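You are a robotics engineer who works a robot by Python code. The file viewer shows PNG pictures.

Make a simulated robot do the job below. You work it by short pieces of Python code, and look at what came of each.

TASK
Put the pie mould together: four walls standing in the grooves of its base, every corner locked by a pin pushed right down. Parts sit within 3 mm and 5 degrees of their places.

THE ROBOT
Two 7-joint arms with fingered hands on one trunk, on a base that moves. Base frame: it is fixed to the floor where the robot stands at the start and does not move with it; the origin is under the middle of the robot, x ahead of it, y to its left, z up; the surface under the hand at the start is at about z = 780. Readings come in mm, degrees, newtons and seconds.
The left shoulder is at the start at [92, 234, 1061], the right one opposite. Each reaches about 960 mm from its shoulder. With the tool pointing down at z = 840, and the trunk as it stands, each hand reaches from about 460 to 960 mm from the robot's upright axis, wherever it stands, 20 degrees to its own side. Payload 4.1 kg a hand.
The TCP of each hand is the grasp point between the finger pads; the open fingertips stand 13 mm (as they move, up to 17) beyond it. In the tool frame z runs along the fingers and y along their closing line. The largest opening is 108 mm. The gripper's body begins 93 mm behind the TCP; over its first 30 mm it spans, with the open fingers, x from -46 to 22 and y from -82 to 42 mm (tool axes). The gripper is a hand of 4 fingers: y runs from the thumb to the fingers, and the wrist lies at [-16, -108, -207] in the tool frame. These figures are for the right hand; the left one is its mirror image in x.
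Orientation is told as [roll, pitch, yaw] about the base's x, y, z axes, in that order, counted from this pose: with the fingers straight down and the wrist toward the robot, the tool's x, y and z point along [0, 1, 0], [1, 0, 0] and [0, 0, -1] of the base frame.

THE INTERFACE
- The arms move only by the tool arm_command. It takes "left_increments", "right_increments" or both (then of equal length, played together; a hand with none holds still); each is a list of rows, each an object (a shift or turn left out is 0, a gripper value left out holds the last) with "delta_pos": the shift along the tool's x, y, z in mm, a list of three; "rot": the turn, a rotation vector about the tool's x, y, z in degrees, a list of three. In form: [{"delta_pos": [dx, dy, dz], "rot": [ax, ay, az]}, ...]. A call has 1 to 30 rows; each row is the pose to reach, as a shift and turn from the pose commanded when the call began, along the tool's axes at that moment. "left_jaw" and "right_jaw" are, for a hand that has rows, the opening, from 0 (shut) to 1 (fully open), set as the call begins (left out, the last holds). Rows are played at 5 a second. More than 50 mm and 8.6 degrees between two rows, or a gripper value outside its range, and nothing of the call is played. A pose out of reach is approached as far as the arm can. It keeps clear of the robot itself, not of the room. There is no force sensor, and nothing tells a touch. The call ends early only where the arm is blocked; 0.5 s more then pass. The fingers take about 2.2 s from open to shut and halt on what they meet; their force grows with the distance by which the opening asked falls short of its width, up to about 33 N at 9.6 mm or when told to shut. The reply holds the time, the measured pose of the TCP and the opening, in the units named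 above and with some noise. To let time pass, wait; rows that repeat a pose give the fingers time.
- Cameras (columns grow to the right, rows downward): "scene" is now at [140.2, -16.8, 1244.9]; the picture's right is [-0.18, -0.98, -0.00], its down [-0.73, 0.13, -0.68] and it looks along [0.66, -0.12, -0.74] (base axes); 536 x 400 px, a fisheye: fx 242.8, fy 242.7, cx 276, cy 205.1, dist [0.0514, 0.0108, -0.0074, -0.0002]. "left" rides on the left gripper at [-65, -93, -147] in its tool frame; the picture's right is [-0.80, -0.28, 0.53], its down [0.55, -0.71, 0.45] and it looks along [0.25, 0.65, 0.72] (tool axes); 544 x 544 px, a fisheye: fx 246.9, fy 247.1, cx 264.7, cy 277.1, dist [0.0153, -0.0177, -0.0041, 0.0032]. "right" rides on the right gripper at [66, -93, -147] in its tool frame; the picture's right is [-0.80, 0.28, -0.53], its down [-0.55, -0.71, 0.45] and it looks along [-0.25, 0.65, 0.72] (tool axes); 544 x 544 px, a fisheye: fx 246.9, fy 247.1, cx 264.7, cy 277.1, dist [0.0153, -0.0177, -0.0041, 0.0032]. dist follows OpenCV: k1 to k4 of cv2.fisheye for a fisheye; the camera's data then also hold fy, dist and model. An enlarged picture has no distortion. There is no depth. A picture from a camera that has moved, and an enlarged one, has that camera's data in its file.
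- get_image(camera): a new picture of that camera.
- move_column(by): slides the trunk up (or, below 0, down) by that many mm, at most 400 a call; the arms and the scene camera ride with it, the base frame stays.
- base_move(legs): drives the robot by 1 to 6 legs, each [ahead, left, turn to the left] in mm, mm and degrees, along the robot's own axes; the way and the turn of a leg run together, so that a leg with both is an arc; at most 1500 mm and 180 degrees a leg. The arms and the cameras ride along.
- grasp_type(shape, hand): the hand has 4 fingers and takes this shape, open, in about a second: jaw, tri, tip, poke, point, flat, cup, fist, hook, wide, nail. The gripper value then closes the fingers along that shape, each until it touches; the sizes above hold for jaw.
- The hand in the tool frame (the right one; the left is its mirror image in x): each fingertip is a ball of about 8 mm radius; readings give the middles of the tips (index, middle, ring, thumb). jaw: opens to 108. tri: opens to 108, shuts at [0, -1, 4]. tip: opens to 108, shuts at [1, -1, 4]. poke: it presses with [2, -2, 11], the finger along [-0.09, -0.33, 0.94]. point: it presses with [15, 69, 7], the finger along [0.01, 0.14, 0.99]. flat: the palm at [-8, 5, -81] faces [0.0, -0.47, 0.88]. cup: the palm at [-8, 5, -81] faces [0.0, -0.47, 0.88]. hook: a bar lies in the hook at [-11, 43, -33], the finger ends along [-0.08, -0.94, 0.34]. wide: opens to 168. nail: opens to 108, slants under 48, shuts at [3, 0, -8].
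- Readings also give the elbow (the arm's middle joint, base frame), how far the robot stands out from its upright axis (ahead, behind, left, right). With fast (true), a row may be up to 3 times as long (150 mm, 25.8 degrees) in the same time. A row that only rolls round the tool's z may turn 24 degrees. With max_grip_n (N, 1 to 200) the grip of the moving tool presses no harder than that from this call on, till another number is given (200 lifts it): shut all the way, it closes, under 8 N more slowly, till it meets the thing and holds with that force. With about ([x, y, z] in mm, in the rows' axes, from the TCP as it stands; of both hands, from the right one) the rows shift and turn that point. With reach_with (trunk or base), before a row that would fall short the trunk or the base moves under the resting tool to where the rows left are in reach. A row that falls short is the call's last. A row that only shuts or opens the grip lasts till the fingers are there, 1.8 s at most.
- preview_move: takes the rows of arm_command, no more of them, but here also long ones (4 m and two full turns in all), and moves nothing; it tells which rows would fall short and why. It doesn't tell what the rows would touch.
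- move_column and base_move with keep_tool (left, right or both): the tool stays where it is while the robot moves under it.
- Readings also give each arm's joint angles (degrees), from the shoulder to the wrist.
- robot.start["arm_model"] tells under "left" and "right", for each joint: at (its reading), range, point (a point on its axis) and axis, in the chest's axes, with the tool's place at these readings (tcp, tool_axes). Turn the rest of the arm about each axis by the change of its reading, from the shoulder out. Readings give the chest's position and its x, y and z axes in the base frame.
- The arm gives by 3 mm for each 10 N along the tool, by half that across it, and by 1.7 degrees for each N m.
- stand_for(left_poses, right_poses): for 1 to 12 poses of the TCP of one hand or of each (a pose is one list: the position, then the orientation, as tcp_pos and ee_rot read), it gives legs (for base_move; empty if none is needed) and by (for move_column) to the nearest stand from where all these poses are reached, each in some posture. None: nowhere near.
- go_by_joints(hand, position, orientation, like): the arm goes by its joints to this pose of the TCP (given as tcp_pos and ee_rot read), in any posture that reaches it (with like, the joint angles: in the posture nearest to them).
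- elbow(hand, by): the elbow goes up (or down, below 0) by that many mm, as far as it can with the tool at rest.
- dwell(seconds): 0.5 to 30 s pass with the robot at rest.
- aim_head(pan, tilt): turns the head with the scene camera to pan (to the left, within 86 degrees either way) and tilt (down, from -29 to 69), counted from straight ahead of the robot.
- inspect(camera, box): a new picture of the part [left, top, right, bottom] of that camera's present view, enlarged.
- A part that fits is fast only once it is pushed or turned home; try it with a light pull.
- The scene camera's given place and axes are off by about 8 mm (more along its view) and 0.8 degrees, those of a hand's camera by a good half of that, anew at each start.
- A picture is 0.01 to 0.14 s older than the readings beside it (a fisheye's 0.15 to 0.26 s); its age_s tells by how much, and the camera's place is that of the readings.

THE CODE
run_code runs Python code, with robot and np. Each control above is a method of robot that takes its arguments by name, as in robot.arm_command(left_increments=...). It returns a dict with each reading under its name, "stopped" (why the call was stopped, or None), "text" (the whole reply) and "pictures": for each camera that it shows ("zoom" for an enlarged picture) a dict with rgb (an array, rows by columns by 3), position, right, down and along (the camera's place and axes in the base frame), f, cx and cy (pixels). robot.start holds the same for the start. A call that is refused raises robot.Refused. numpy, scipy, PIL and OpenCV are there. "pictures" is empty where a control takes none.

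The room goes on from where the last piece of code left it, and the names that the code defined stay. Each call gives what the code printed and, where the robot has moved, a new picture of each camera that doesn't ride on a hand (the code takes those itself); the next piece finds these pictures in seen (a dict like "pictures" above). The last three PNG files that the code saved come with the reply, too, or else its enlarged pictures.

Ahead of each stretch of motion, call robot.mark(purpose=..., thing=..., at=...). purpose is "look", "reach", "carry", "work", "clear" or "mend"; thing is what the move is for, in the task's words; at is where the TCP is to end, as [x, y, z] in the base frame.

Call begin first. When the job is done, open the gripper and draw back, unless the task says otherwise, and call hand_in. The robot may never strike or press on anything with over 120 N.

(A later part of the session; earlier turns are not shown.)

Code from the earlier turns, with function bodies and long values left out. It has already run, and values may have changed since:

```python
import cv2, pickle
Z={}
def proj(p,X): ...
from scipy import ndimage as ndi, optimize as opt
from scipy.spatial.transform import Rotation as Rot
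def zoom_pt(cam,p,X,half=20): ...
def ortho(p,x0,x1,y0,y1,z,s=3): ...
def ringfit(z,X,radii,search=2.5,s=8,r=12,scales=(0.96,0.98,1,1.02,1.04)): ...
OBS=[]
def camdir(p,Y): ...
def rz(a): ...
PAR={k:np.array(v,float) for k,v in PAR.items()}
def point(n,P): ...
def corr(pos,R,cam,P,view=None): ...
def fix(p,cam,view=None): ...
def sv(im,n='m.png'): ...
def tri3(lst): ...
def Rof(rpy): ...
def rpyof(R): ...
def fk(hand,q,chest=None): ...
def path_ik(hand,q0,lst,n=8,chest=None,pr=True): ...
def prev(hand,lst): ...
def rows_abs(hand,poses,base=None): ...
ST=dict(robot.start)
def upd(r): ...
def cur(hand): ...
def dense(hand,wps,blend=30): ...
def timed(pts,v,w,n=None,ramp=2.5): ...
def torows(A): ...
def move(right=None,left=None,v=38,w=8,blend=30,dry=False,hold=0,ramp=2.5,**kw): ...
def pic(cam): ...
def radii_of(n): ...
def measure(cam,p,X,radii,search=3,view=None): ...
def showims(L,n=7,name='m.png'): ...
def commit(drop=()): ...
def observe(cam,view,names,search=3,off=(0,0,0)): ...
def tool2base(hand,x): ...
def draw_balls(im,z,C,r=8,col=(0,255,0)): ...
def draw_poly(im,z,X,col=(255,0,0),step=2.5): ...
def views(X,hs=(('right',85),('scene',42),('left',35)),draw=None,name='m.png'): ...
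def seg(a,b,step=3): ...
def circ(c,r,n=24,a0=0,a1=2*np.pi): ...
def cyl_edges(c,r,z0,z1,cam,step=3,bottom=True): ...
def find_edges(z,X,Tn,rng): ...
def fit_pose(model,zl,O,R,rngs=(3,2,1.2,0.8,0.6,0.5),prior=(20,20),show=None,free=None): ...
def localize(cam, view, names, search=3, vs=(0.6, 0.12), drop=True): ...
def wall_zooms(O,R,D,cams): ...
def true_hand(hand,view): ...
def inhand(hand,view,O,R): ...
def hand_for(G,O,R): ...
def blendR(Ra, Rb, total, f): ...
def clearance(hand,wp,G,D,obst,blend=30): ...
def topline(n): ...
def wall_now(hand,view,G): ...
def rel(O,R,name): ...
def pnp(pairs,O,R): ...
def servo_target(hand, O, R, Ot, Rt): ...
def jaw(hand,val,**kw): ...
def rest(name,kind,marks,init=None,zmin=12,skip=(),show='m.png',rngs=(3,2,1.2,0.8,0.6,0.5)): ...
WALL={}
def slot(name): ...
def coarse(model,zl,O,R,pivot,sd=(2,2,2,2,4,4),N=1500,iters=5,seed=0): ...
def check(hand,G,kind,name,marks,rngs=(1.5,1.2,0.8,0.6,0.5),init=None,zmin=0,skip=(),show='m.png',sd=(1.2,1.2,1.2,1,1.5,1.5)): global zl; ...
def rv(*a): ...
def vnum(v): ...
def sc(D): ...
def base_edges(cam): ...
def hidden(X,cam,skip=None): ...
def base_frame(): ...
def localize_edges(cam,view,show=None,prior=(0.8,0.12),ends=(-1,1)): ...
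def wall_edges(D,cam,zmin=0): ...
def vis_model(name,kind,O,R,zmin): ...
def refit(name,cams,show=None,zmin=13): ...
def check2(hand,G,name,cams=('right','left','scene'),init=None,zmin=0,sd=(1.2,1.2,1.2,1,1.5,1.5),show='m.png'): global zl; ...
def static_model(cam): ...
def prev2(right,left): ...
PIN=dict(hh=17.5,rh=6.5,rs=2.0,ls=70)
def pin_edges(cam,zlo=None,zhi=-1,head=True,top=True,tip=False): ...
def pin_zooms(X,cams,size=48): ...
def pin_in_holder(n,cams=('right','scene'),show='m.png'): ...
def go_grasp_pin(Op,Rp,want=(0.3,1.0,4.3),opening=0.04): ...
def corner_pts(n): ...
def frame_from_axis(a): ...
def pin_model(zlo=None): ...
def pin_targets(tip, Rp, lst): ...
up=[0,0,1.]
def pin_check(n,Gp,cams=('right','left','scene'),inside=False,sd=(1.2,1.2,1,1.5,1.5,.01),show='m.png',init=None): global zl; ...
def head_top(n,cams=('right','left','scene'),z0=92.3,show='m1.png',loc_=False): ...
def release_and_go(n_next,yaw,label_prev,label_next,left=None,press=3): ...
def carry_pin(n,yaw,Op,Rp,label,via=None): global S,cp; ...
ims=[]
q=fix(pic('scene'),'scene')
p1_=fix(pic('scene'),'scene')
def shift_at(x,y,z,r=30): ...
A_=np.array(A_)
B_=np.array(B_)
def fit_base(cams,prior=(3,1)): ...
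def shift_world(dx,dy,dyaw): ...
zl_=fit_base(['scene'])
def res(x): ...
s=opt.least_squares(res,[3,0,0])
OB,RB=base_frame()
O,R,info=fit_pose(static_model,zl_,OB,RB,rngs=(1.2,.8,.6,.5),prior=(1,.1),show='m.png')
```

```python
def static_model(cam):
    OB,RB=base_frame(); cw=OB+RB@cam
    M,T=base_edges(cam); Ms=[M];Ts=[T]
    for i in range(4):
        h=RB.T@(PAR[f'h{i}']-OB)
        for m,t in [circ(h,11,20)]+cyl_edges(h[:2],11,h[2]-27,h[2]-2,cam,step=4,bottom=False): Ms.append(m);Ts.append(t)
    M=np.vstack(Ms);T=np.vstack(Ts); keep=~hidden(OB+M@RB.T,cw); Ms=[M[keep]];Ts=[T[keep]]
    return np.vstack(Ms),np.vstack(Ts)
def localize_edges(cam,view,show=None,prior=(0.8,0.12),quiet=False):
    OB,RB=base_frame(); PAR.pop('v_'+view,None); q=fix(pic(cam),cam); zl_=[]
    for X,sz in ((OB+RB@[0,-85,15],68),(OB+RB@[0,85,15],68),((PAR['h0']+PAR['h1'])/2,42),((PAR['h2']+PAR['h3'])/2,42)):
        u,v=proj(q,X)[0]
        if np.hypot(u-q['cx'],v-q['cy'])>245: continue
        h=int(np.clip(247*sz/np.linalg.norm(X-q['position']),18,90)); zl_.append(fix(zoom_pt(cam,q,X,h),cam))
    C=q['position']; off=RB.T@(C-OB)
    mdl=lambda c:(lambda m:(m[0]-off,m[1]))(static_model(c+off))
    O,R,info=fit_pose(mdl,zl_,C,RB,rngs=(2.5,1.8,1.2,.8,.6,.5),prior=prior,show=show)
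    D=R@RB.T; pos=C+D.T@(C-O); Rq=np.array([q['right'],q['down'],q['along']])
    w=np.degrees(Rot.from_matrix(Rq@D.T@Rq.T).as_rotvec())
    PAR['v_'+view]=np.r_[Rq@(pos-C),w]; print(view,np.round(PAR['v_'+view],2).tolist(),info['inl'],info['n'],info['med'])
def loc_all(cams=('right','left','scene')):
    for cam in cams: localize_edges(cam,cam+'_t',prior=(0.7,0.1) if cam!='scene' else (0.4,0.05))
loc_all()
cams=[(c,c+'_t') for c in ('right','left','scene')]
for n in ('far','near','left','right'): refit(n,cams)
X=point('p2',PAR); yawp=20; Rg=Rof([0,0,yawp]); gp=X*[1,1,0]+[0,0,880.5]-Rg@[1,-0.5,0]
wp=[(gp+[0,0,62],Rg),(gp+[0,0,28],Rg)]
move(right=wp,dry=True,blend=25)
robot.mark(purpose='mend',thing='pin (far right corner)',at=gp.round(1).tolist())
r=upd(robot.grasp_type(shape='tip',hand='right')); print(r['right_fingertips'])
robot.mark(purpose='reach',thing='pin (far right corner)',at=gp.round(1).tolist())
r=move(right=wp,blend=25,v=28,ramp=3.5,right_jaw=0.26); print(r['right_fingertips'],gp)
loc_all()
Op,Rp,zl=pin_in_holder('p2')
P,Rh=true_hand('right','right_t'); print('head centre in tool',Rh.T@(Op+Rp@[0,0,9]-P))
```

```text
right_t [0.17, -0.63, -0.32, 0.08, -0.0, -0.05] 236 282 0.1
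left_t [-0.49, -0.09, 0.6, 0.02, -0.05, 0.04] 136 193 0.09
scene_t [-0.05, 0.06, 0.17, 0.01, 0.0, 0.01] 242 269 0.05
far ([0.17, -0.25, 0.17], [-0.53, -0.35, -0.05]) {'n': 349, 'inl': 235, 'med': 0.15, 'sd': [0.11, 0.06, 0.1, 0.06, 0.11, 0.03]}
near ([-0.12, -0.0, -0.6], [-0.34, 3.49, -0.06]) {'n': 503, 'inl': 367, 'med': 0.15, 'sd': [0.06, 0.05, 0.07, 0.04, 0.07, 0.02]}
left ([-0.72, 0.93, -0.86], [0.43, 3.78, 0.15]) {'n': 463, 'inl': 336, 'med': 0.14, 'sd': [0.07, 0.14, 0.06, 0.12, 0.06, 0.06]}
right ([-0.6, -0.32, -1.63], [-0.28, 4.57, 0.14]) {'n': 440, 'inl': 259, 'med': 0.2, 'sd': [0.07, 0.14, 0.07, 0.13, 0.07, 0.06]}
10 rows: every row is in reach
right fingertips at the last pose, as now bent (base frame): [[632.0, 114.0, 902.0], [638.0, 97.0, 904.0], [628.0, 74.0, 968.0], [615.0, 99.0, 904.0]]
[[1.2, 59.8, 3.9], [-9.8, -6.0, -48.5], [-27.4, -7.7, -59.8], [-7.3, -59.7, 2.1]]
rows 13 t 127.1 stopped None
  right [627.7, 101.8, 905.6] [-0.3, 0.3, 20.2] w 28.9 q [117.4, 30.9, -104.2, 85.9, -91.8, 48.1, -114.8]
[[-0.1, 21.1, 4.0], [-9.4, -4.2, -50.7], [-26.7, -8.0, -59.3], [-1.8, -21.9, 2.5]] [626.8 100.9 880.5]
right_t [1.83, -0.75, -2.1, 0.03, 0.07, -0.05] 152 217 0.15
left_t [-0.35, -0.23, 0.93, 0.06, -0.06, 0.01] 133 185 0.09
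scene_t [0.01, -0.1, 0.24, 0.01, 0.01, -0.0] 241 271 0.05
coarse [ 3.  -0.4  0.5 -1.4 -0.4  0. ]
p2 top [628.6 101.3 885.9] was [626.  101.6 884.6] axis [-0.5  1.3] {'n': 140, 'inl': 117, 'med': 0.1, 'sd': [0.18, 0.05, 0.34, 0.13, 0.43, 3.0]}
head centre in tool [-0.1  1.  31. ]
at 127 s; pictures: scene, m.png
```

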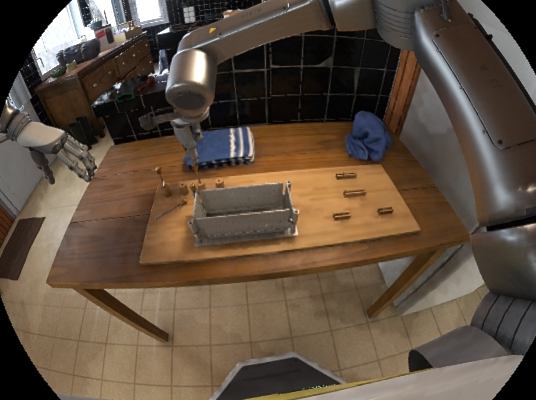

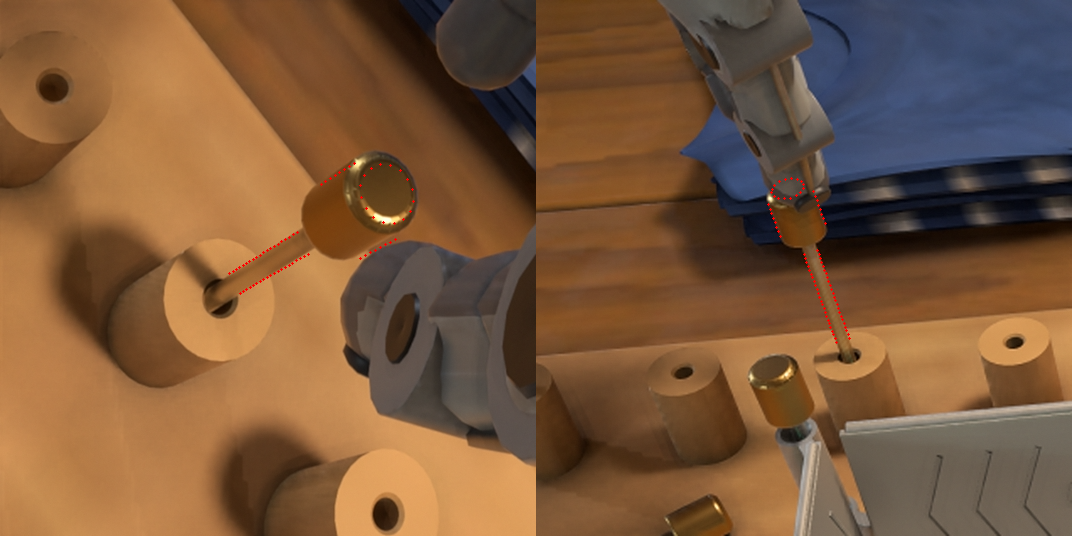

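```python
def localize_rings(cam,names,vs=(1.2,0.1),search=3.5,show=None):
    p=pic(cam); q=fix(p,cam); obs=[];ims=[]
    for n in names:
        X=PAR[n]; z=zoom_pt(cam,q,X,max(14,int(247*22/np.linalg.norm(X-q['position'])))); zq=fix(z,cam)
        Y,sc_,im=ringfit(zq,X,(11,3.5),search=search,s=5,r=19.2,scales=(0.98,1,1.02)); ims.append((im,n))
        obs.append((X,dict(pos=np.array(z['position']),R=np.array([z['right'],z['down'],z['along']]),d=camdir(zq,Y))))
    def res(x,pr=True):
        P={'cam_'+cam:PAR['cam_'+cam],'v_x':x}; r=[]
        for X,o in obs:
            pos,R=corr(o['pos'],o['R'],cam,P,'x'); v=R@(X-pos); r.append((v-o['d']*np.linalg.norm(v))/0.12)
        return np.r_[np.concatenate(r),x/np.array([vs[0]]*3+[vs[1]]*3)] if pr else np.linalg.norm(r,axis=1)*0.12
    s=opt.least_squares(res,np.zeros(6),loss='soft_l1',f_scale=2); PAR['v_'+cam+'_t']=s.x
    print(cam,'rings',np.round(s.x,2).tolist(),res(s.x,False).round(2).tolist())
    if show: showims(ims,len(ims),show)
localize_rings('right',['h0','h1','h2','h3'],show='m1.png')
P,Rh=true_hand('right','right_t'); print('hand',P,ST['right_tcp_pos'])
def head_in_tool(n):
    X=point(n,PAR); z=pin_zooms(X,('right',),14)[0]
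    Y,sc_,im=ringfit(z,X,(4.5,),search=3.5,scales=(0.97,1,1.03)); P,Rh=true_hand('right','right_t')
    c=Rh.T@(Y-[0,0,8.7]-P); print(n,'top',Y,'head centre in tool',c); return Y,c,im
Y,c_,im=head_in_tool('p2'); sv(im)
Op,Rp,zl=pin_in_holder('p2',show=None)
```

```text
right rings [2.19, -0.8, -2.4, 0.01, 0.04, 0.06] [0.13, 0.11, 0.02, 0.03]
hand [627.7 101.  908.9] [627.7, 101.8, 905.6]
p2 top [629.3 101.2 884.6] head centre in tool [-0.3  1.8 33. ]
coarse [ 3.1 -0.2  0.4 -1.6  0.6  0. ]
p2 top [629.5 101.5 884.6] was [626.  101.6 884.6] axis [0.9 1.7] {'n': 144, 'inl': 128, 'med': 0.06, 'sd': [0.16, 0.05, 0.31, 0.12, 0.42, 3.0]}
at 127 s; pictures: m1.png, m.png
```

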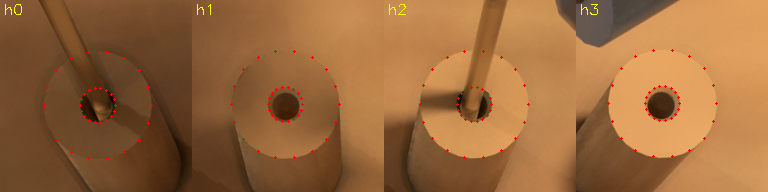

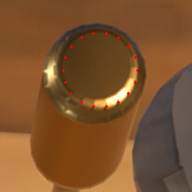

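```python
WANT=np.array([0.3,-0.5,3.6])
p,R=cur('right'); d=R@(c_-WANT)
r=move(right=[(p+d*[1,1,0.45],R),(p+d,R)],v=9,blend=5,ramp=3)
def preclose(n,names=('h0','h1','h2','h3')):
    localize_rings('right',list(names)); P,Rh=true_hand('right','right_t'); print('hand',P,ST['right_tcp_pos'])
    Y,c,im=head_in_tool(n)
    tips=P+np.array(ST['right_fingertips'])[[0,3]]@Rh.T; ims=[]
    localize_edges('scene','scene_t',prior=(0.4,0.05))
    for z in pin_zooms(Y-[0,0,12],('right','scene'),36):
        im=z['rgb'].copy(); draw_balls(im,z,tips); ims.append(im[:536,:536])
    sv(np.hstack(ims)); return Y,c
Y,c_=preclose('p2',('h0','h1','h2'))
```

```text
rows 7 t 128.7 stopped None
  right [627.9, 102.8, 877.2] [-0.3, 0.3, 20.2] w 28.9 q [115.6, 29.5, -105.4, 86.3, -95.1, 46.5, -111.7]
right rings [0.52, -1.66, -0.49, 0.05, 0.0, -0.0] [0.06, 0.08, 0.03]
hand [628.7 103.9 878.6] [627.9, 102.8, 877.2]
p2 top [629.6 102.  884.6] head centre in tool [-2.   0.2  2.7]
scene_t [-0.0, 0.03, 0.12, 0.01, 0.01, 0.01] 238 272 0.05
at 129 s; pictures: scene, m.png
```

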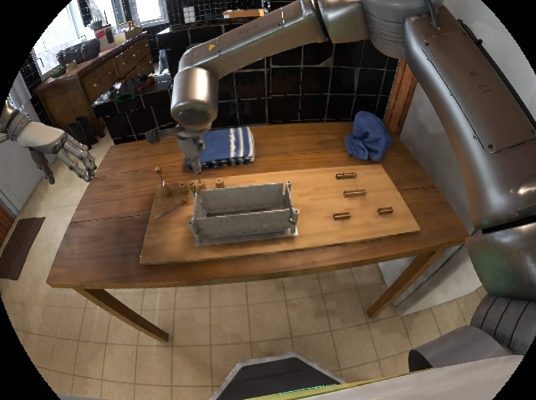

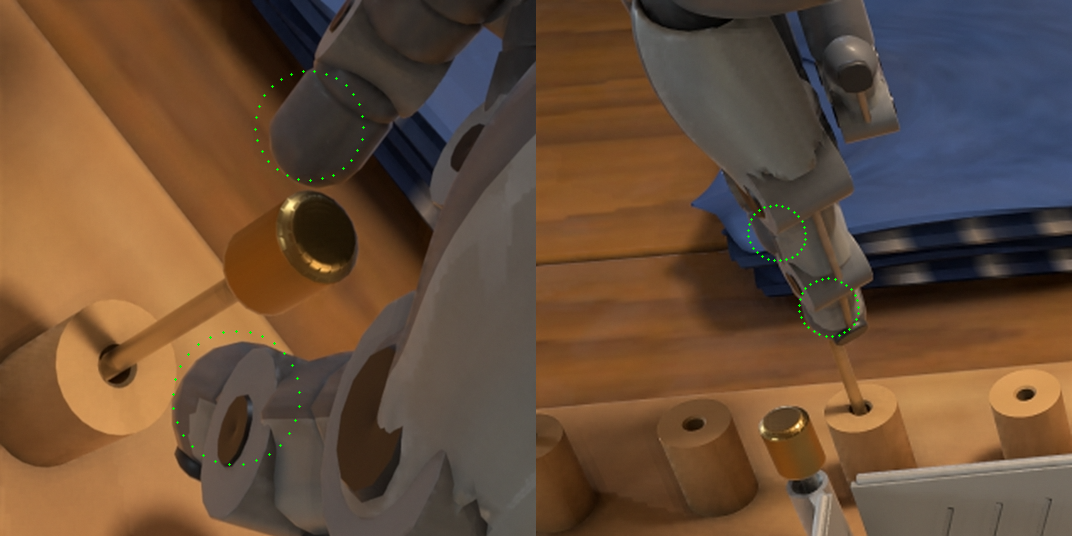

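```python
p,R=cur('right')
r=move(right=[(p+R@[-1.8,0.5,-0.9],R)],v=1.5,ramp=1)
jaw('right',0.07)
def grip_check(n,names=('h0','h1','h2')):
    localize_rings('right',list(names)); localize_edges('scene','scene_t',prior=(0.4,0.05))
    Op,Rp,zl=pin_in_holder(n); P,Rh=true_hand('right','right_t')
    print('head centre in tool',Rh.T@(Op+Rp@[0,0,9]-P),'axis in tool',np.degrees((Rh.T@Rp[:,2])[:2])); return Op,Rp
PAR['p2']=Y[:2].copy()
Op,Rp=grip_check('p2')
```

```text
rows 3 t 129.5 stopped None
  right [629.3, 99.7, 879.1] [-0.3, 0.3, 20.2] w 28.9 q [115.5, 29.8, -105.3, 86.1, -94.9, 46.5, -112.3]
jaw 130.6 [629.4, 99.7, 879.0] [-0.3, 0.3, 20.2] 16.4 [[1.4, 9.5, 2.6], [-9.0, -4.2, -54.3], [-27.6, -8.2, -61.6], [1.2, -11.6, 1.9]]
right rings [0.04, 0.47, 0.39, -0.01, -0.0, -0.01] [0.02, 0.07, 0.04]
scene_t [-0.13, -0.08, 0.32, 0.0, 0.0, -0.0] 249 277 0.05
coarse [ 0.3 -0.7 -0.5 -1.3  2.1  0. ]
p2 top [629.8 101.6 884.6] was [629.6 102.  884.6] axis [2.1 1.5] {'n': 132, 'inl': 108, 'med': 0.09, 'sd': [0.2, 0.06, 0.38, 0.16, 0.48, 3.0]}
head centre in tool [1.9 0.7 2.2] axis in tool [0.4 2.1]
at 131 s; pictures: scene, m.png
```

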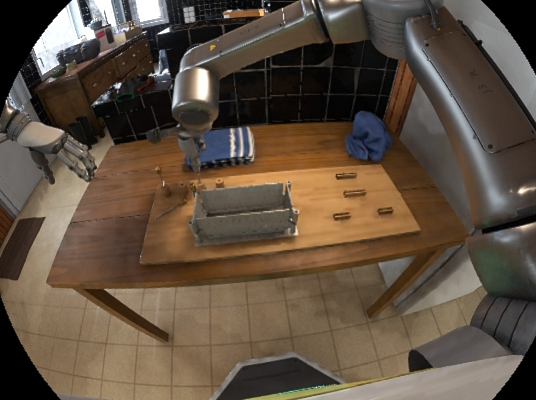

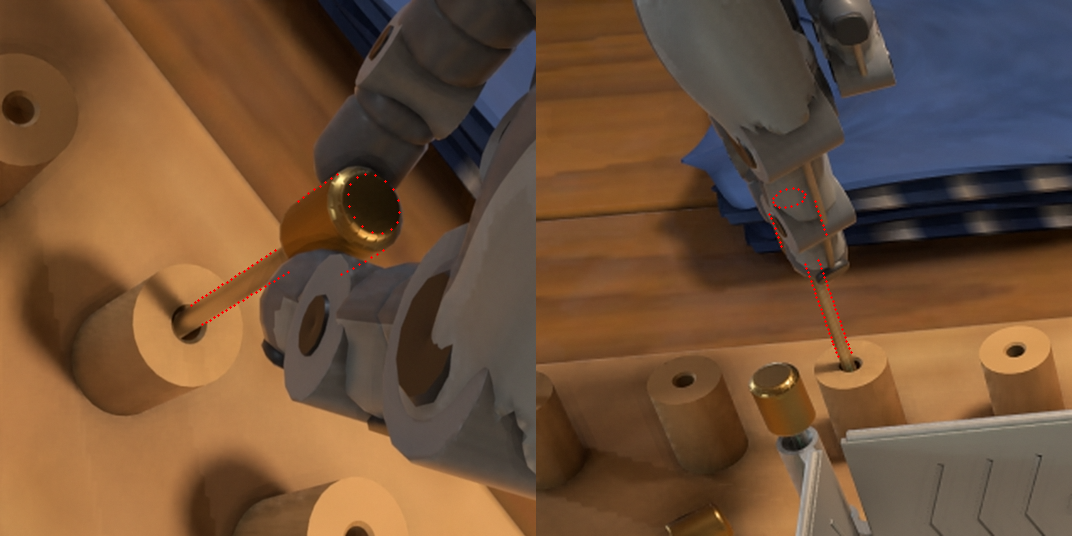

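```python
r=upd(robot.dwell(seconds=0.5)); print(r['right_width'],r['right_fingertips'],r['right_tcp_pos'])
Op,Rp=grip_check('p2')
```

```text
12.8 [[0.6, 11.3, 3.5], [-9.4, -3.8, -58.2], [-27.9, -7.5, -67.2], [1.2, -11.4, 1.1]] [629.5, 99.7, 879.0]
right rings [0.03, 0.53, 0.34, -0.01, 0.0, 0.0] [0.02, 0.06, 0.03]
scene_t [-0.12, -0.09, 0.31, 0.01, 0.0, -0.0] 246 275 0.05
coarse [ 0.6  0.6 -0.4 -2.4  3.3 -0. ]
p2 top [629.9 103.  884.7] was [629.6 102.  884.6] axis [2.2 2.6] {'n': 129, 'inl': 104, 'med': 0.07, 'sd': [0.2, 0.07, 0.35, 0.18, 0.47, 2.99]}
head centre in tool [3.1 1.2 2.1] axis in tool [1.4 2.7]
at 131 s; pictures: scene, m.png
```

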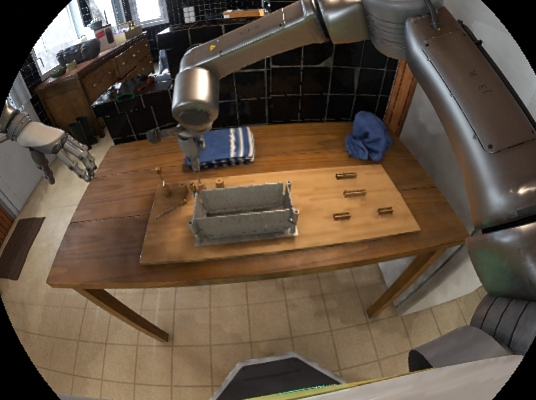

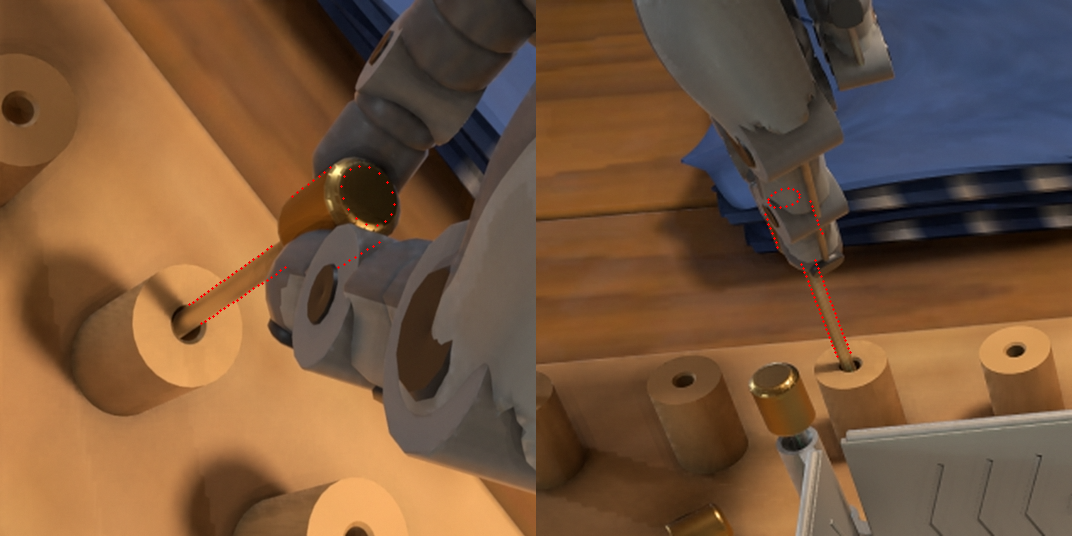

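```python
robot.mark(purpose='mend',thing='pin (far right corner)',at=[628.5,102.,880.])
r=upd(robot.arm_command(right_increments=torows([np.zeros(6),[0,0,0,0,0,0],[1.0,0.4,-0.5,0,0,0],[2.0,0.8,-1.0,0,0,0],[2.0,0.8,-1.0,0,0,0],[2.0,0.8,-1.0,0,0,0]]),right_jaw=0.18))
print(r['right_width'],r['right_fingertips'])
Y,c_=preclose('p2',('h0','h1','h2'))
```

```text
17.7 [[0.3, 17.5, 3.6], [-8.6, -4.2, -51.2], [-26.5, -8.0, -59.2], [-1.3, -18.3, 4.2]]
right rings [-1.18, 0.13, -0.55, -0.0, -0.04, 0.01] [0.03, 0.05, 0.02]
hand [627.1 102.8 880. ] [628.2, 102.0, 880.4]
p2 top [629.9 102.5 884.6] head centre in tool [-1.2  2.6  4.1]
scene_t [-0.15, -0.09, 0.36, 0.01, -0.0, -0.0] 249 276 0.05
at 133 s; pictures: scene, m.png
```

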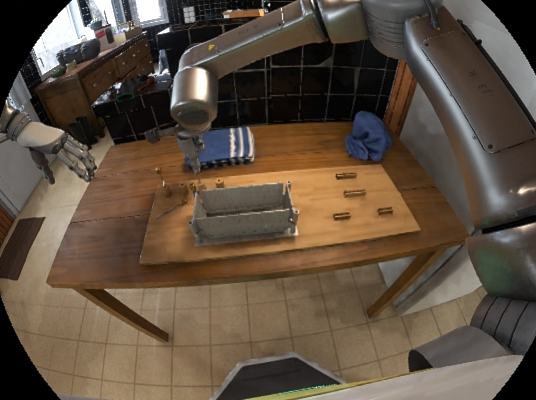

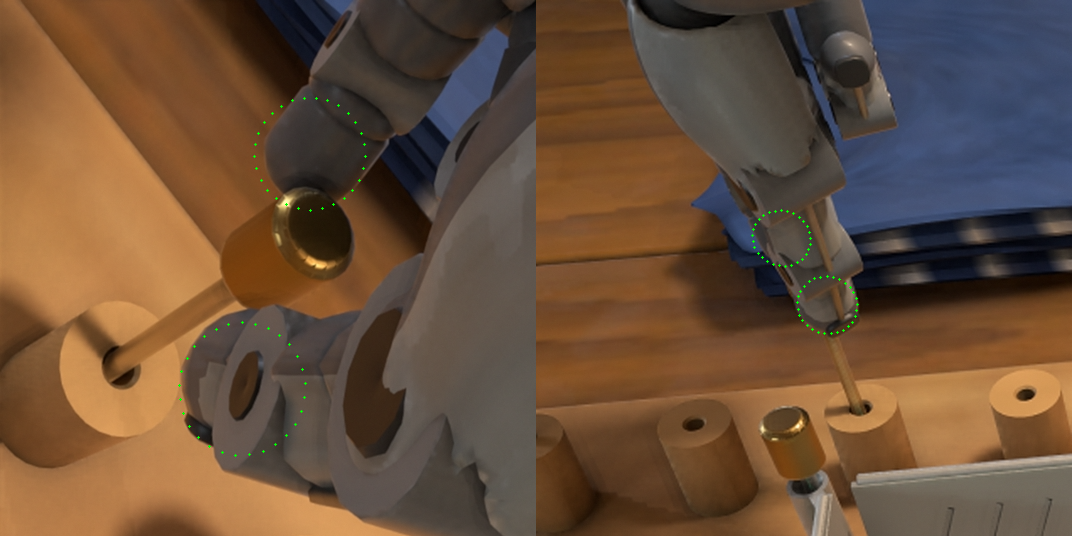

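```python
def close(val,n=6,**kw):
    r=upd(robot.arm_command(right_increments=torows([np.zeros(6)]*n),right_jaw=val,**kw)); print(r['time_s'],r['right_width'],r['right_fingertips'],r['right_tcp_pos'])
robot.mark(purpose='reach',thing='pin (far right corner)',at=[628.2,102.,880.4])
close(0.07,5)
Op,Rp=grip_check('p2')
```

```text
134.6 8.3 [[1.2, 11.7, 4.4], [-8.9, -3.1, -61.0], [-27.1, -5.8, -70.3], [1.5, -10.6, 2.2]] [628.2, 102.0, 880.3]
right rings [-1.22, 0.38, 0.03, -0.0, -0.03, -0.0] [0.02, 0.07, 0.04]
scene_t [-0.12, -0.07, 0.3, 0.01, -0.0, -0.0] 248 274 0.05
coarse [ 0.9  1.3  0.3 -3.2  2.3 -0. ]
p2 top [630.6 103.3 884.4] was [629.6 102.  884.6] axis [2.3 3.1] {'n': 121, 'inl': 99, 'med': 0.05, 'sd': [0.22, 0.06, 0.44, 0.18, 0.54, 2.99]}
head centre in tool [-0.7  2.9  3.2] axis in tool [1.8 2.9]
at 135 s; pictures: scene, m.png
```

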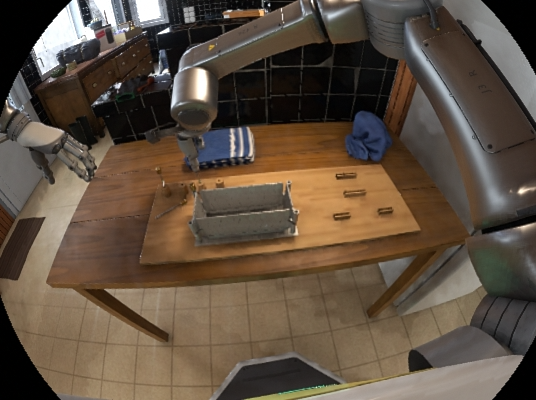

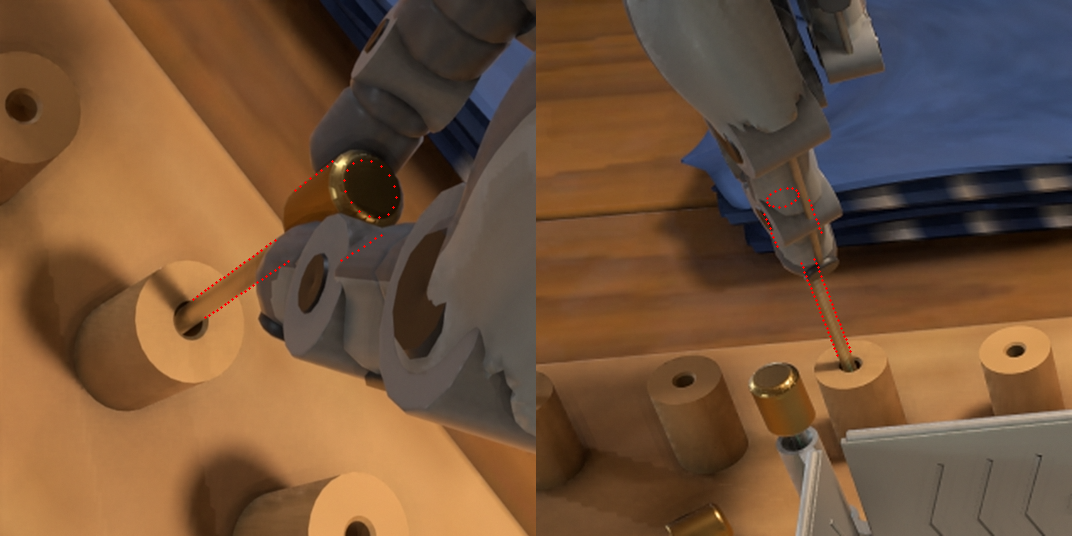

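```python
robot.mark(purpose='carry',thing='pin (far right corner)',at=(corner_pts('FR')['S']+[0,0,87]).round(1).tolist())
P,Rh=cur('right'); Gp=(Rh.T@(Op-Rp[:,2]*PIN['ls']-P),Rh.T@Rp)
r=move(right=[(P+[-0.6,-0.8,3],Rh),(P+[0.6,0.9,42],Rh)],v=8,blend=3,hold=1); print(r['right_width'],r['right_fingertips'])
def pin_free(Gp,cams=('right','scene'),sd=(1.2,1.2,1.2,2.5,2.5,.01),show='m.png',size=55):
    global zl
    P,Rh=cur('right'); R=Rh@Gp[1]; O=P+Rh@Gp[0]+R[:,2]*PIN['ls']
    zl=pin_zooms(O-R[:,2]*30,cams,size); mdl=pin_model()
    O,R=coarse(mdl,zl,O,R,np.array([0,0,9.]),sd)
    O,R,info=fit_pose(mdl,zl,O,R,rngs=(1.2,1,.8,.6,.5),prior=(2,3),show=show)
    T_=O-R[:,2]*PIN['ls']; P,Rh=true_hand('right','right_t')
    print('tip',T_,'head in tool',Rh.T@(O+R[:,2]*9-P),'axis in tool',np.degrees((Rh.T@R[:,2])[:2]),info)
    return T_,R,(Rh.T@(T_-P),Rh.T@R)
localize_rings('right',['h0','h1','h2','h3']); localize_edges('scene','scene_t',prior=(0.4,0.05))
tip,Rp,Gp=pin_free(Gp)
```

```text
rows 8 t 136.9 stopped None
  right [630.7, 102.7, 921.8] [-0.3, 0.3, 20.2] w 9.6 q [117.5, 31.5, -102.8, 84.8, -90.4, 49.5, -117.1]
9.6 [[1.2, 14.6, 4.5], [-9.4, -3.5, -55.5], [-27.9, -6.7, -63.4], [-0.1, -12.8, 2.6]]
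right rings [-0.18, -0.8, 0.06, 0.03, -0.01, 0.02] [0.07, 0.11, 0.06, 0.03]
scene_t [-0.18, -0.1, 0.39, 0.01, -0.0, -0.01] 248 276 0.05
coarse [-0.6 -0.3 -0.  -0.2  1.5  0. ]
tip [626.8  98.3 833.2] head in tool [-0.1  1.1  5.2] axis in tool [1.9 4.4] {'n': 222, 'inl': 193, 'med': 0.07, 'sd': [0.16, 0.06, 0.24, 0.19, 0.26, 2.92]}
at 137 s; pictures: scene, m.png
```

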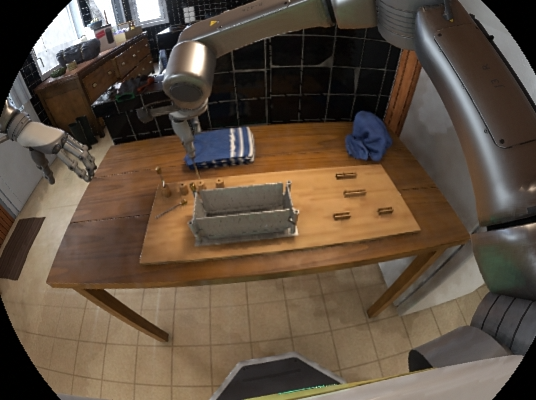

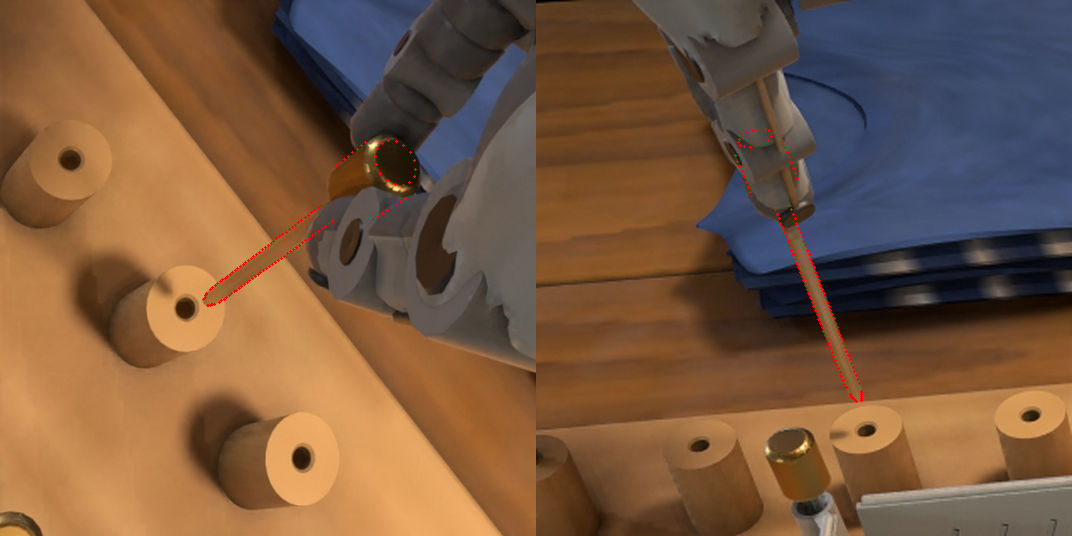

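```python
def hover(n,tip,Rp,yaw,h=11,via=None,dry=False):
    cp=corner_pts(n); P,Rh=cur('right'); y0=rpyof(Rh)[2]
    Pt,Rt=pin_targets(tip,Rp,[(cp['top']*[1,1,0]+[0,0,864+h],up)])[0]
    Ttip=cp['top']*[1,1,0]+[0,0,864+h]; dy=yaw-y0; Rt=rz(dy)@Rt; Pt=Ttip+rz(dy)@(Pt-Ttip)
    zc=P[2]+(893-tip[2])
    wp=[(np.r_[P[:2],zc],Rh),(np.r_[(P[:2]+Pt[:2])/2+(via if via is not None else 0),zc],blendR(Rh,Rt,dy,0.5)),(np.r_[Pt[:2],max(Pt[2]+8,zc-6)],blendR(Rh,Rt,dy,0.98)),(Pt,Rt)]
    print(Pt,rpyof(Rt)); move(right=wp,v=22,blend=[22,60,10],dry=True)
    if not dry: r=move(right=wp,v=22,blend=[22,60,10],ramp=3,hold=1); print(r['right_width'],r['right_fingertips'])
hover('FR',tip,Rp,22)
def knuckle_top(n,cams=('right','scene'),show='m1.png'):
    X=corner_pts(n)['top']; X[2]=863.8; obs=[];ims=[]
    for cam in cams:
        z=pin_zooms(X,(cam,),14)[0]; Y,sc_,im=ringfit(z,X,(5.5,4),search=3,scales=(0.97,1,1.03)); obs.append((z,Y)); ims.append((im,cam)); print(cam,(RB.T@(Y-corner_pts(n)['S'])).round(2).tolist(),end=' ')
    showims(ims,len(ims),show); K,e=tri3(obs); print('tri',(RB.T@(K-corner_pts(n)['S'])).round(2).tolist(),e)
    return np.mean([Y for _,Y in obs],axis=0)
OB,RB=base_frame()
tip,Rp,Gp=pin_check('FR',Gp,sd=(1.5,1.5,1.2,2.5,2.5,.01))
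K=knuckle_top('FR')
```

```text
[ 537.8 -117.3  963.8] [ 1.9 -4.4 21.9]
17 rows: every row is in reach
right fingertips at the last pose, as now bent (base frame): [[549.0, -110.0, 960.0], [533.0, -130.0, 1018.0], [536.0, -148.0, 1025.0], [525.0, -121.0, 959.0]]
rows 17 t 141.0 stopped None
  right [537.2, -116.3, 964.1] [2.1, -4.7, 21.8] w 6.0 q [121.7, 71.2, -106.6, 120.8, -98.1, 44.7, -118.6]
6.0 [[0.6, 12.3, 5.4], [-8.8, -3.9, -59.4], [-27.3, -6.4, -68.4], [-0.3, -13.3, 3.5]]
right_t [0.17, -0.11, -0.56, 0.09, -0.07, -0.04] 101 145 0.14
left_t [-0.31, -0.22, 1.17, 0.03, -0.05, 0.01] 148 190 0.09
scene_t [-0.19, -0.1, 0.37, -0.0, -0.01, -0.01] 252 283 0.05
coarse [-1.7  0.6  0.7 -0.3  0.2  0. ]
tip rel. socket [-2.3 -4.5 81. ] rel. knuckle top [-2.4  0.3 14. ] head [ -2.6  -4.2 165. ] axis [-0.2  0.2] head in tool [ 1.  -0.2  4.4] {'n': 264, 'inl': 198, 'med': 0.1, 'sd': [0.06, 0.08, 0.14, 0.11, 0.09, 2.98]}
right [1.89, -2.63, 69.11] scene [-0.53, -4.15, 69.11] tri [2.93, -3.77, 66.31] [1.1, 1.1]
at 141 s; pictures: scene, m.png, m1.png
```

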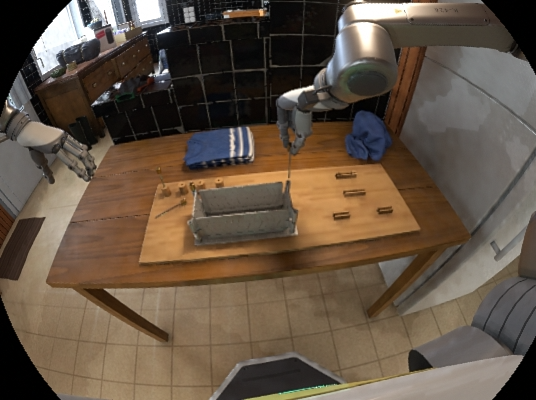

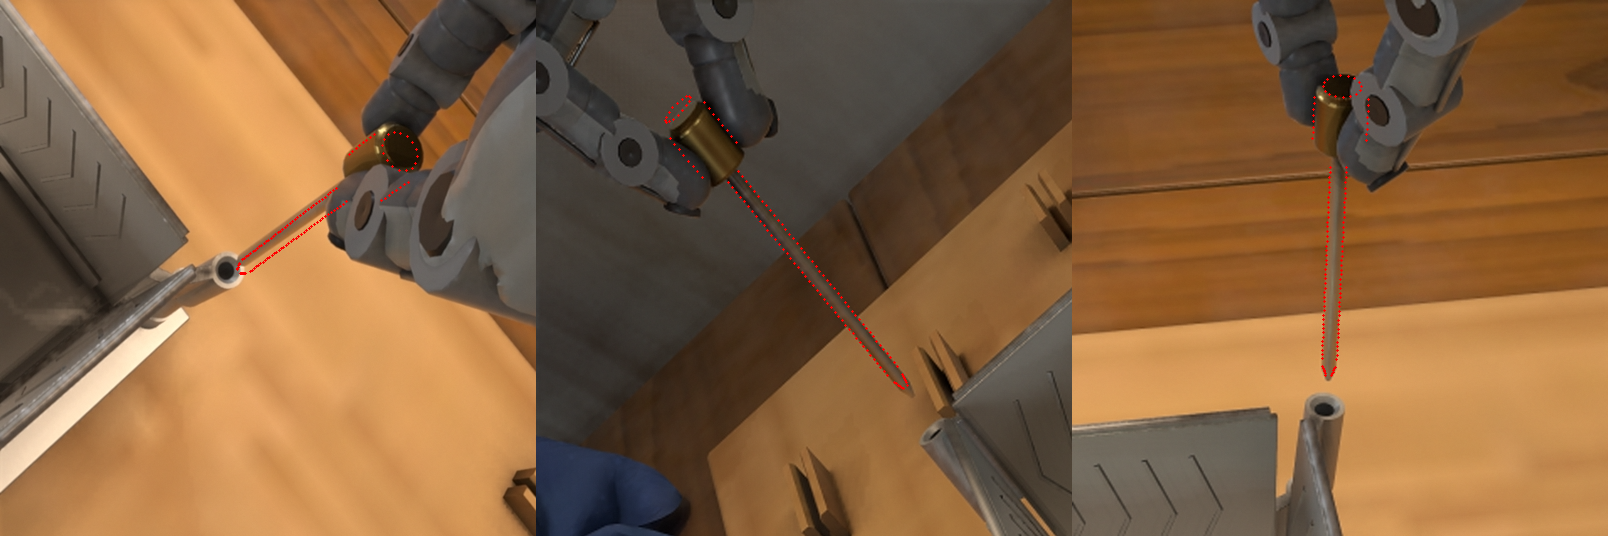

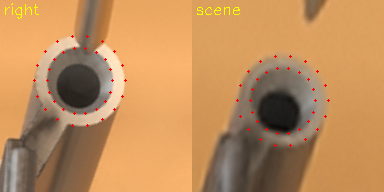

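```python
def align_on(K,cams,radii=(5.5,4),search=3.5,show='m1.png'):
    ims=[]
    for cam in cams:
        z=pin_zooms(K,(cam,),14)[0]; Y,sc_,im=ringfit(z,K,radii,search=search,scales=(0.97,1,1.03)); ims.append((im,cam))
        d=Y-z['position']; d/=np.linalg.norm(d); e=K-Y; e-=d*(e@d)
        p=pic(cam); Rq=np.array([p['right'],p['down'],p['along']]); PAR['v_'+cam+'_t'][:3]+=Rq@e; print(cam,'shift',e.round(2).tolist(),end='; ')
    print(); showims(ims,len(ims),show)
def pin_fit(n,T_,R,cams=('right','left','scene'),inside=False,sd=(1.2,1.2,1.2,1.5,1.5,.01),show='m.png',K=None):
    global zl
    cp=corner_pts(n); K=cp['top'] if K is None else K; O=T_+R[:,2]*PIN['ls']
    zl=pin_zooms((O+[0,0,17]+K-[0,0,30 if inside else 8])/2,cams,max(40,(O[2]+17-K[2]+(30 if inside else 8))/2+8))
    mdl=pin_model(min(-3.5,K[2]+5-O[2]) if inside else None)
    if sd is not None: O,R=coarse(mdl,zl,O,R,np.array([0,0,9.]),sd)
    O,R,info=fit_pose(mdl,zl,O,R,rngs=(1.2,1,.8,.6,.5),prior=(2,3),show=show)
    T_=O-R[:,2]*PIN['ls']; P,Rh=cur('right')
    print('tip rel. socket',(RB.T@(T_-cp['S'])).round(1),'rel. knuckle top',(RB.T@(T_-K)).round(1),'head',(RB.T@(O+R[:,2]*9-cp['S'])).round(1),'axis',np.degrees((RB.T@R[:,2])[:2]).round(1),info)
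    return T_,R,(Rh.T@(T_-P),Rh.T@R)
cp=corner_pts('FR'); S=cp['S']
K=S+RB@[-0.3,-4.2,69.1]
PAR['v_right_t']=np.zeros(6); PAR['v_left_t']=np.zeros(6)
align_on(K,('right','left','scene'))
tip,Rp,Gp=pin_fit('FR',tip,Rp,K=K)
```

```text
right shift [-1.81, -1.19, -0.82]; left shift [1.32, -0.46, 1.3]; scene shift [0.08, -0.03, 0.1]; 
coarse [ 1.1 -1.  -0.8  0.7  0.3 -0. ]
tip rel. socket [-1.4 -4.3 79.8] rel. knuckle top [-1.1 -0.1 10.7] head [ -1.5  -5.5 163.8] axis [-0.  -0.8] {'n': 328, 'inl': 249, 'med': 0.09, 'sd': [0.06, 0.07, 0.09, 0.09, 0.1, 2.97]}
at 141 s; pictures: m1.png, m.png
```

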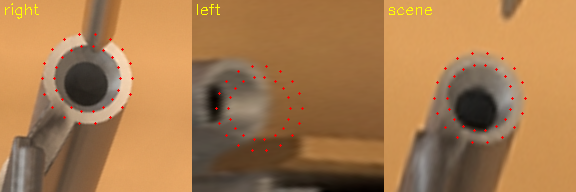

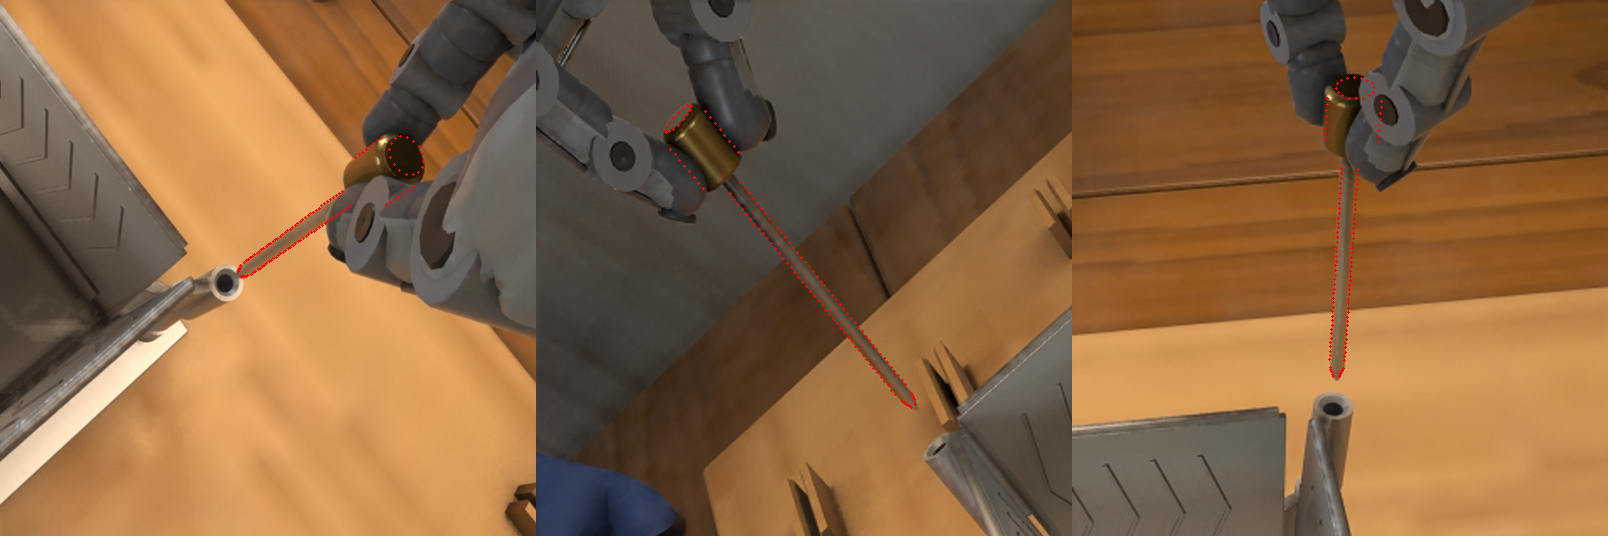

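```python
tip=tip+RB@[-0.7,0,0]
ax0=S*[1,1,0]+RB@[0.1,0.2,0]
W=pin_targets(tip,Rp,[(K+[0,0,4],up),(K+[0,0,-8],up),(ax0+[0,0,K[2]-20],up),(ax0+[0,0,K[2]-24],up)])
robot.mark(purpose='work',thing='pin (far right corner)',at=(S+[0,0,87]).round(1).tolist())
r=move(right=W,v=4,w=1.2,blend=2.5,ramp=2,hold=1); print(r['right_width'],r['right_fingertips'])
def pred(Gp): P,Rh=cur('right'); return P+Rh@Gp[0],Rh@Gp[1]
loc_all(('left','scene')); PAR['v_right_t']=np.zeros(6)
K2=S+RB@[0,-0.5,69.3]
tip,Rp,Gp=pin_fit('FR',*pred(Gp),K=K2,cams=('left','scene'),inside=True)
zs=views(K2+[0,0,10],hs=(('right',65),('scene',24),('left',20)),name='m1.png')
```

```text
rows 11 t 143.9 stopped None
  right [538.1, -111.6, 928.8] [1.1, -4.1, 21.8] w 6.4 q [118.6, 68.1, -106.8, 121.7, -104.6, 44.8, -112.9]
6.4 [[0.3, 10.9, 4.2], [-9.2, -3.8, -53.7], [-27.1, -6.2, -63.0], [1.1, -10.1, 3.0]]
left_t [-0.35, -0.24, 1.02, 0.03, -0.06, 0.04] 148 188 0.09
scene_t [-0.09, 0.05, 0.15, 0.01, -0.0, 0.0] 248 284 0.05
coarse [ 0.6  1.5 -0.  -3.3  1.   0. ]
tip rel. socket [-0.7 -5.2 44.7] rel. knuckle top [ -0.7  -4.7 -24.6] head [ -0.8   0.6 128.4] axis [-0.1  4. ] {'n': 136, 'inl': 120, 'med': 0.09, 'sd': [0.08, 0.13, 0.15, 0.25, 0.28, 2.99]}
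at 144 s; pictures: scene, m.png, m1.png
```

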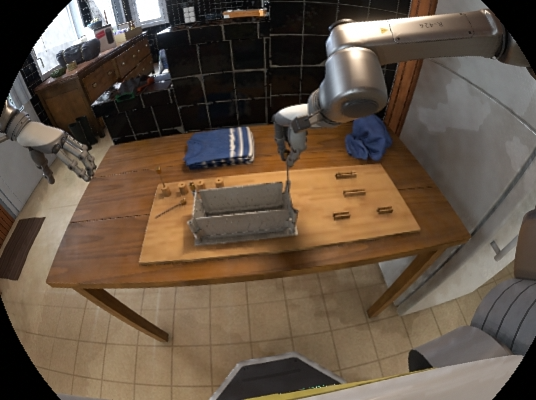

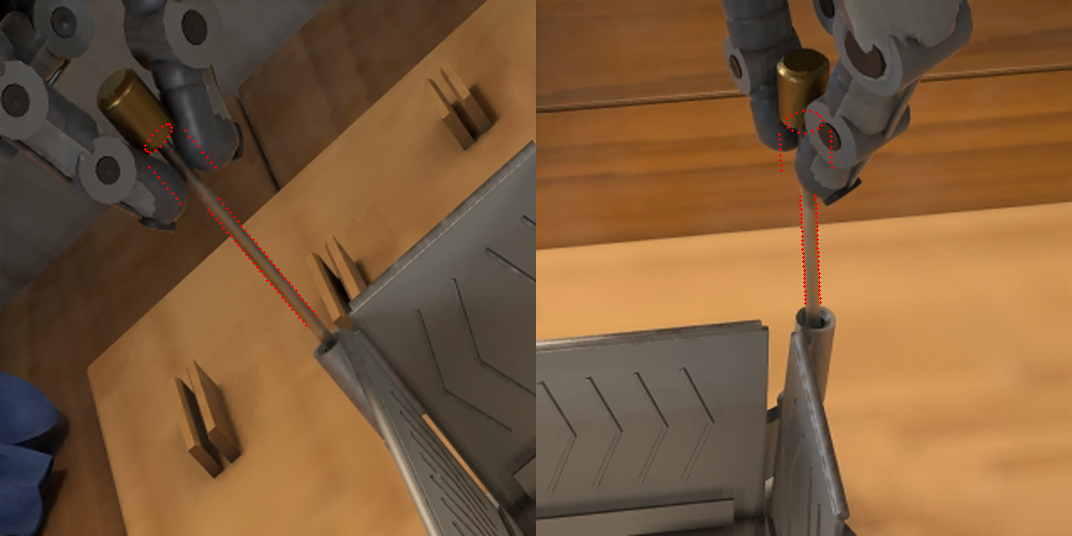

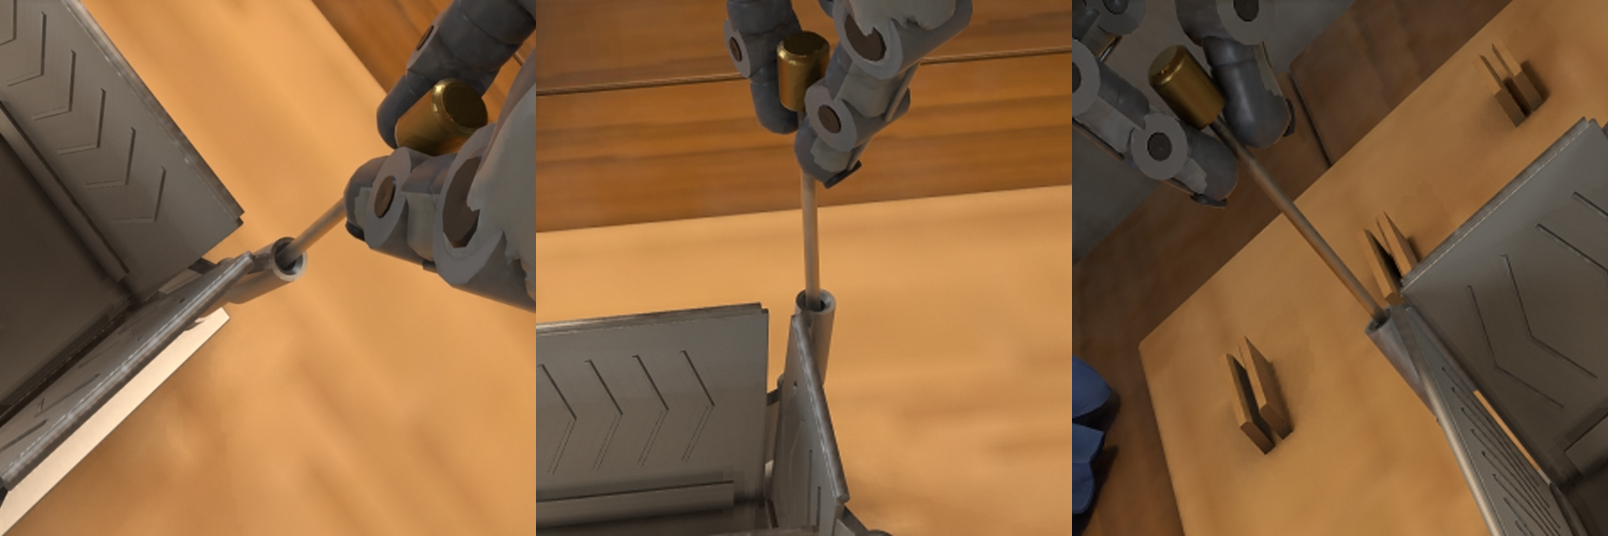

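```python
tip,Rp,Gp=pin_fit('FR',tip+Rp[:,2]*19,Rp,K=K2,cams=('left','scene'),inside=True,sd=(1,1,2,1,1,.01))
P,Rh=cur('right'); print('head centre in tool',Rh.T@(tip+Rp[:,2]*84-P),'shaft at z=3.5',Rh.T@(tip+Rp[:,2]*65-P))
refit('right',[('left','left_t'),('scene','scene_t')],show='m1.png')
```

```text
coarse [ 0.6 -0.5 -1.5  0.5  0.7 -0. ]
tip rel. socket [-0.8 -3.7 63.3] rel. knuckle top [-0.8 -3.2 -6. ] head [ -0.6   1.6 147.1] axis [0.1 3.7] {'n': 185, 'inl': 160, 'med': 0.09, 'sd': [0.06, 0.08, 0.19, 0.12, 0.22, 2.99]}
head centre in tool [  1.8   2.8 -12.8] shaft at z=3.5 [0.4 0.9 6.1]
right ([-1.07, -0.35, -1.66], [-0.24, 4.59, -0.02]) {'n': 281, 'inl': 202, 'med': 0.14, 'sd': [0.08, 0.17, 0.06, 0.16, 0.08, 0.08]}
at 144 s; pictures: m.png, m1.png
```

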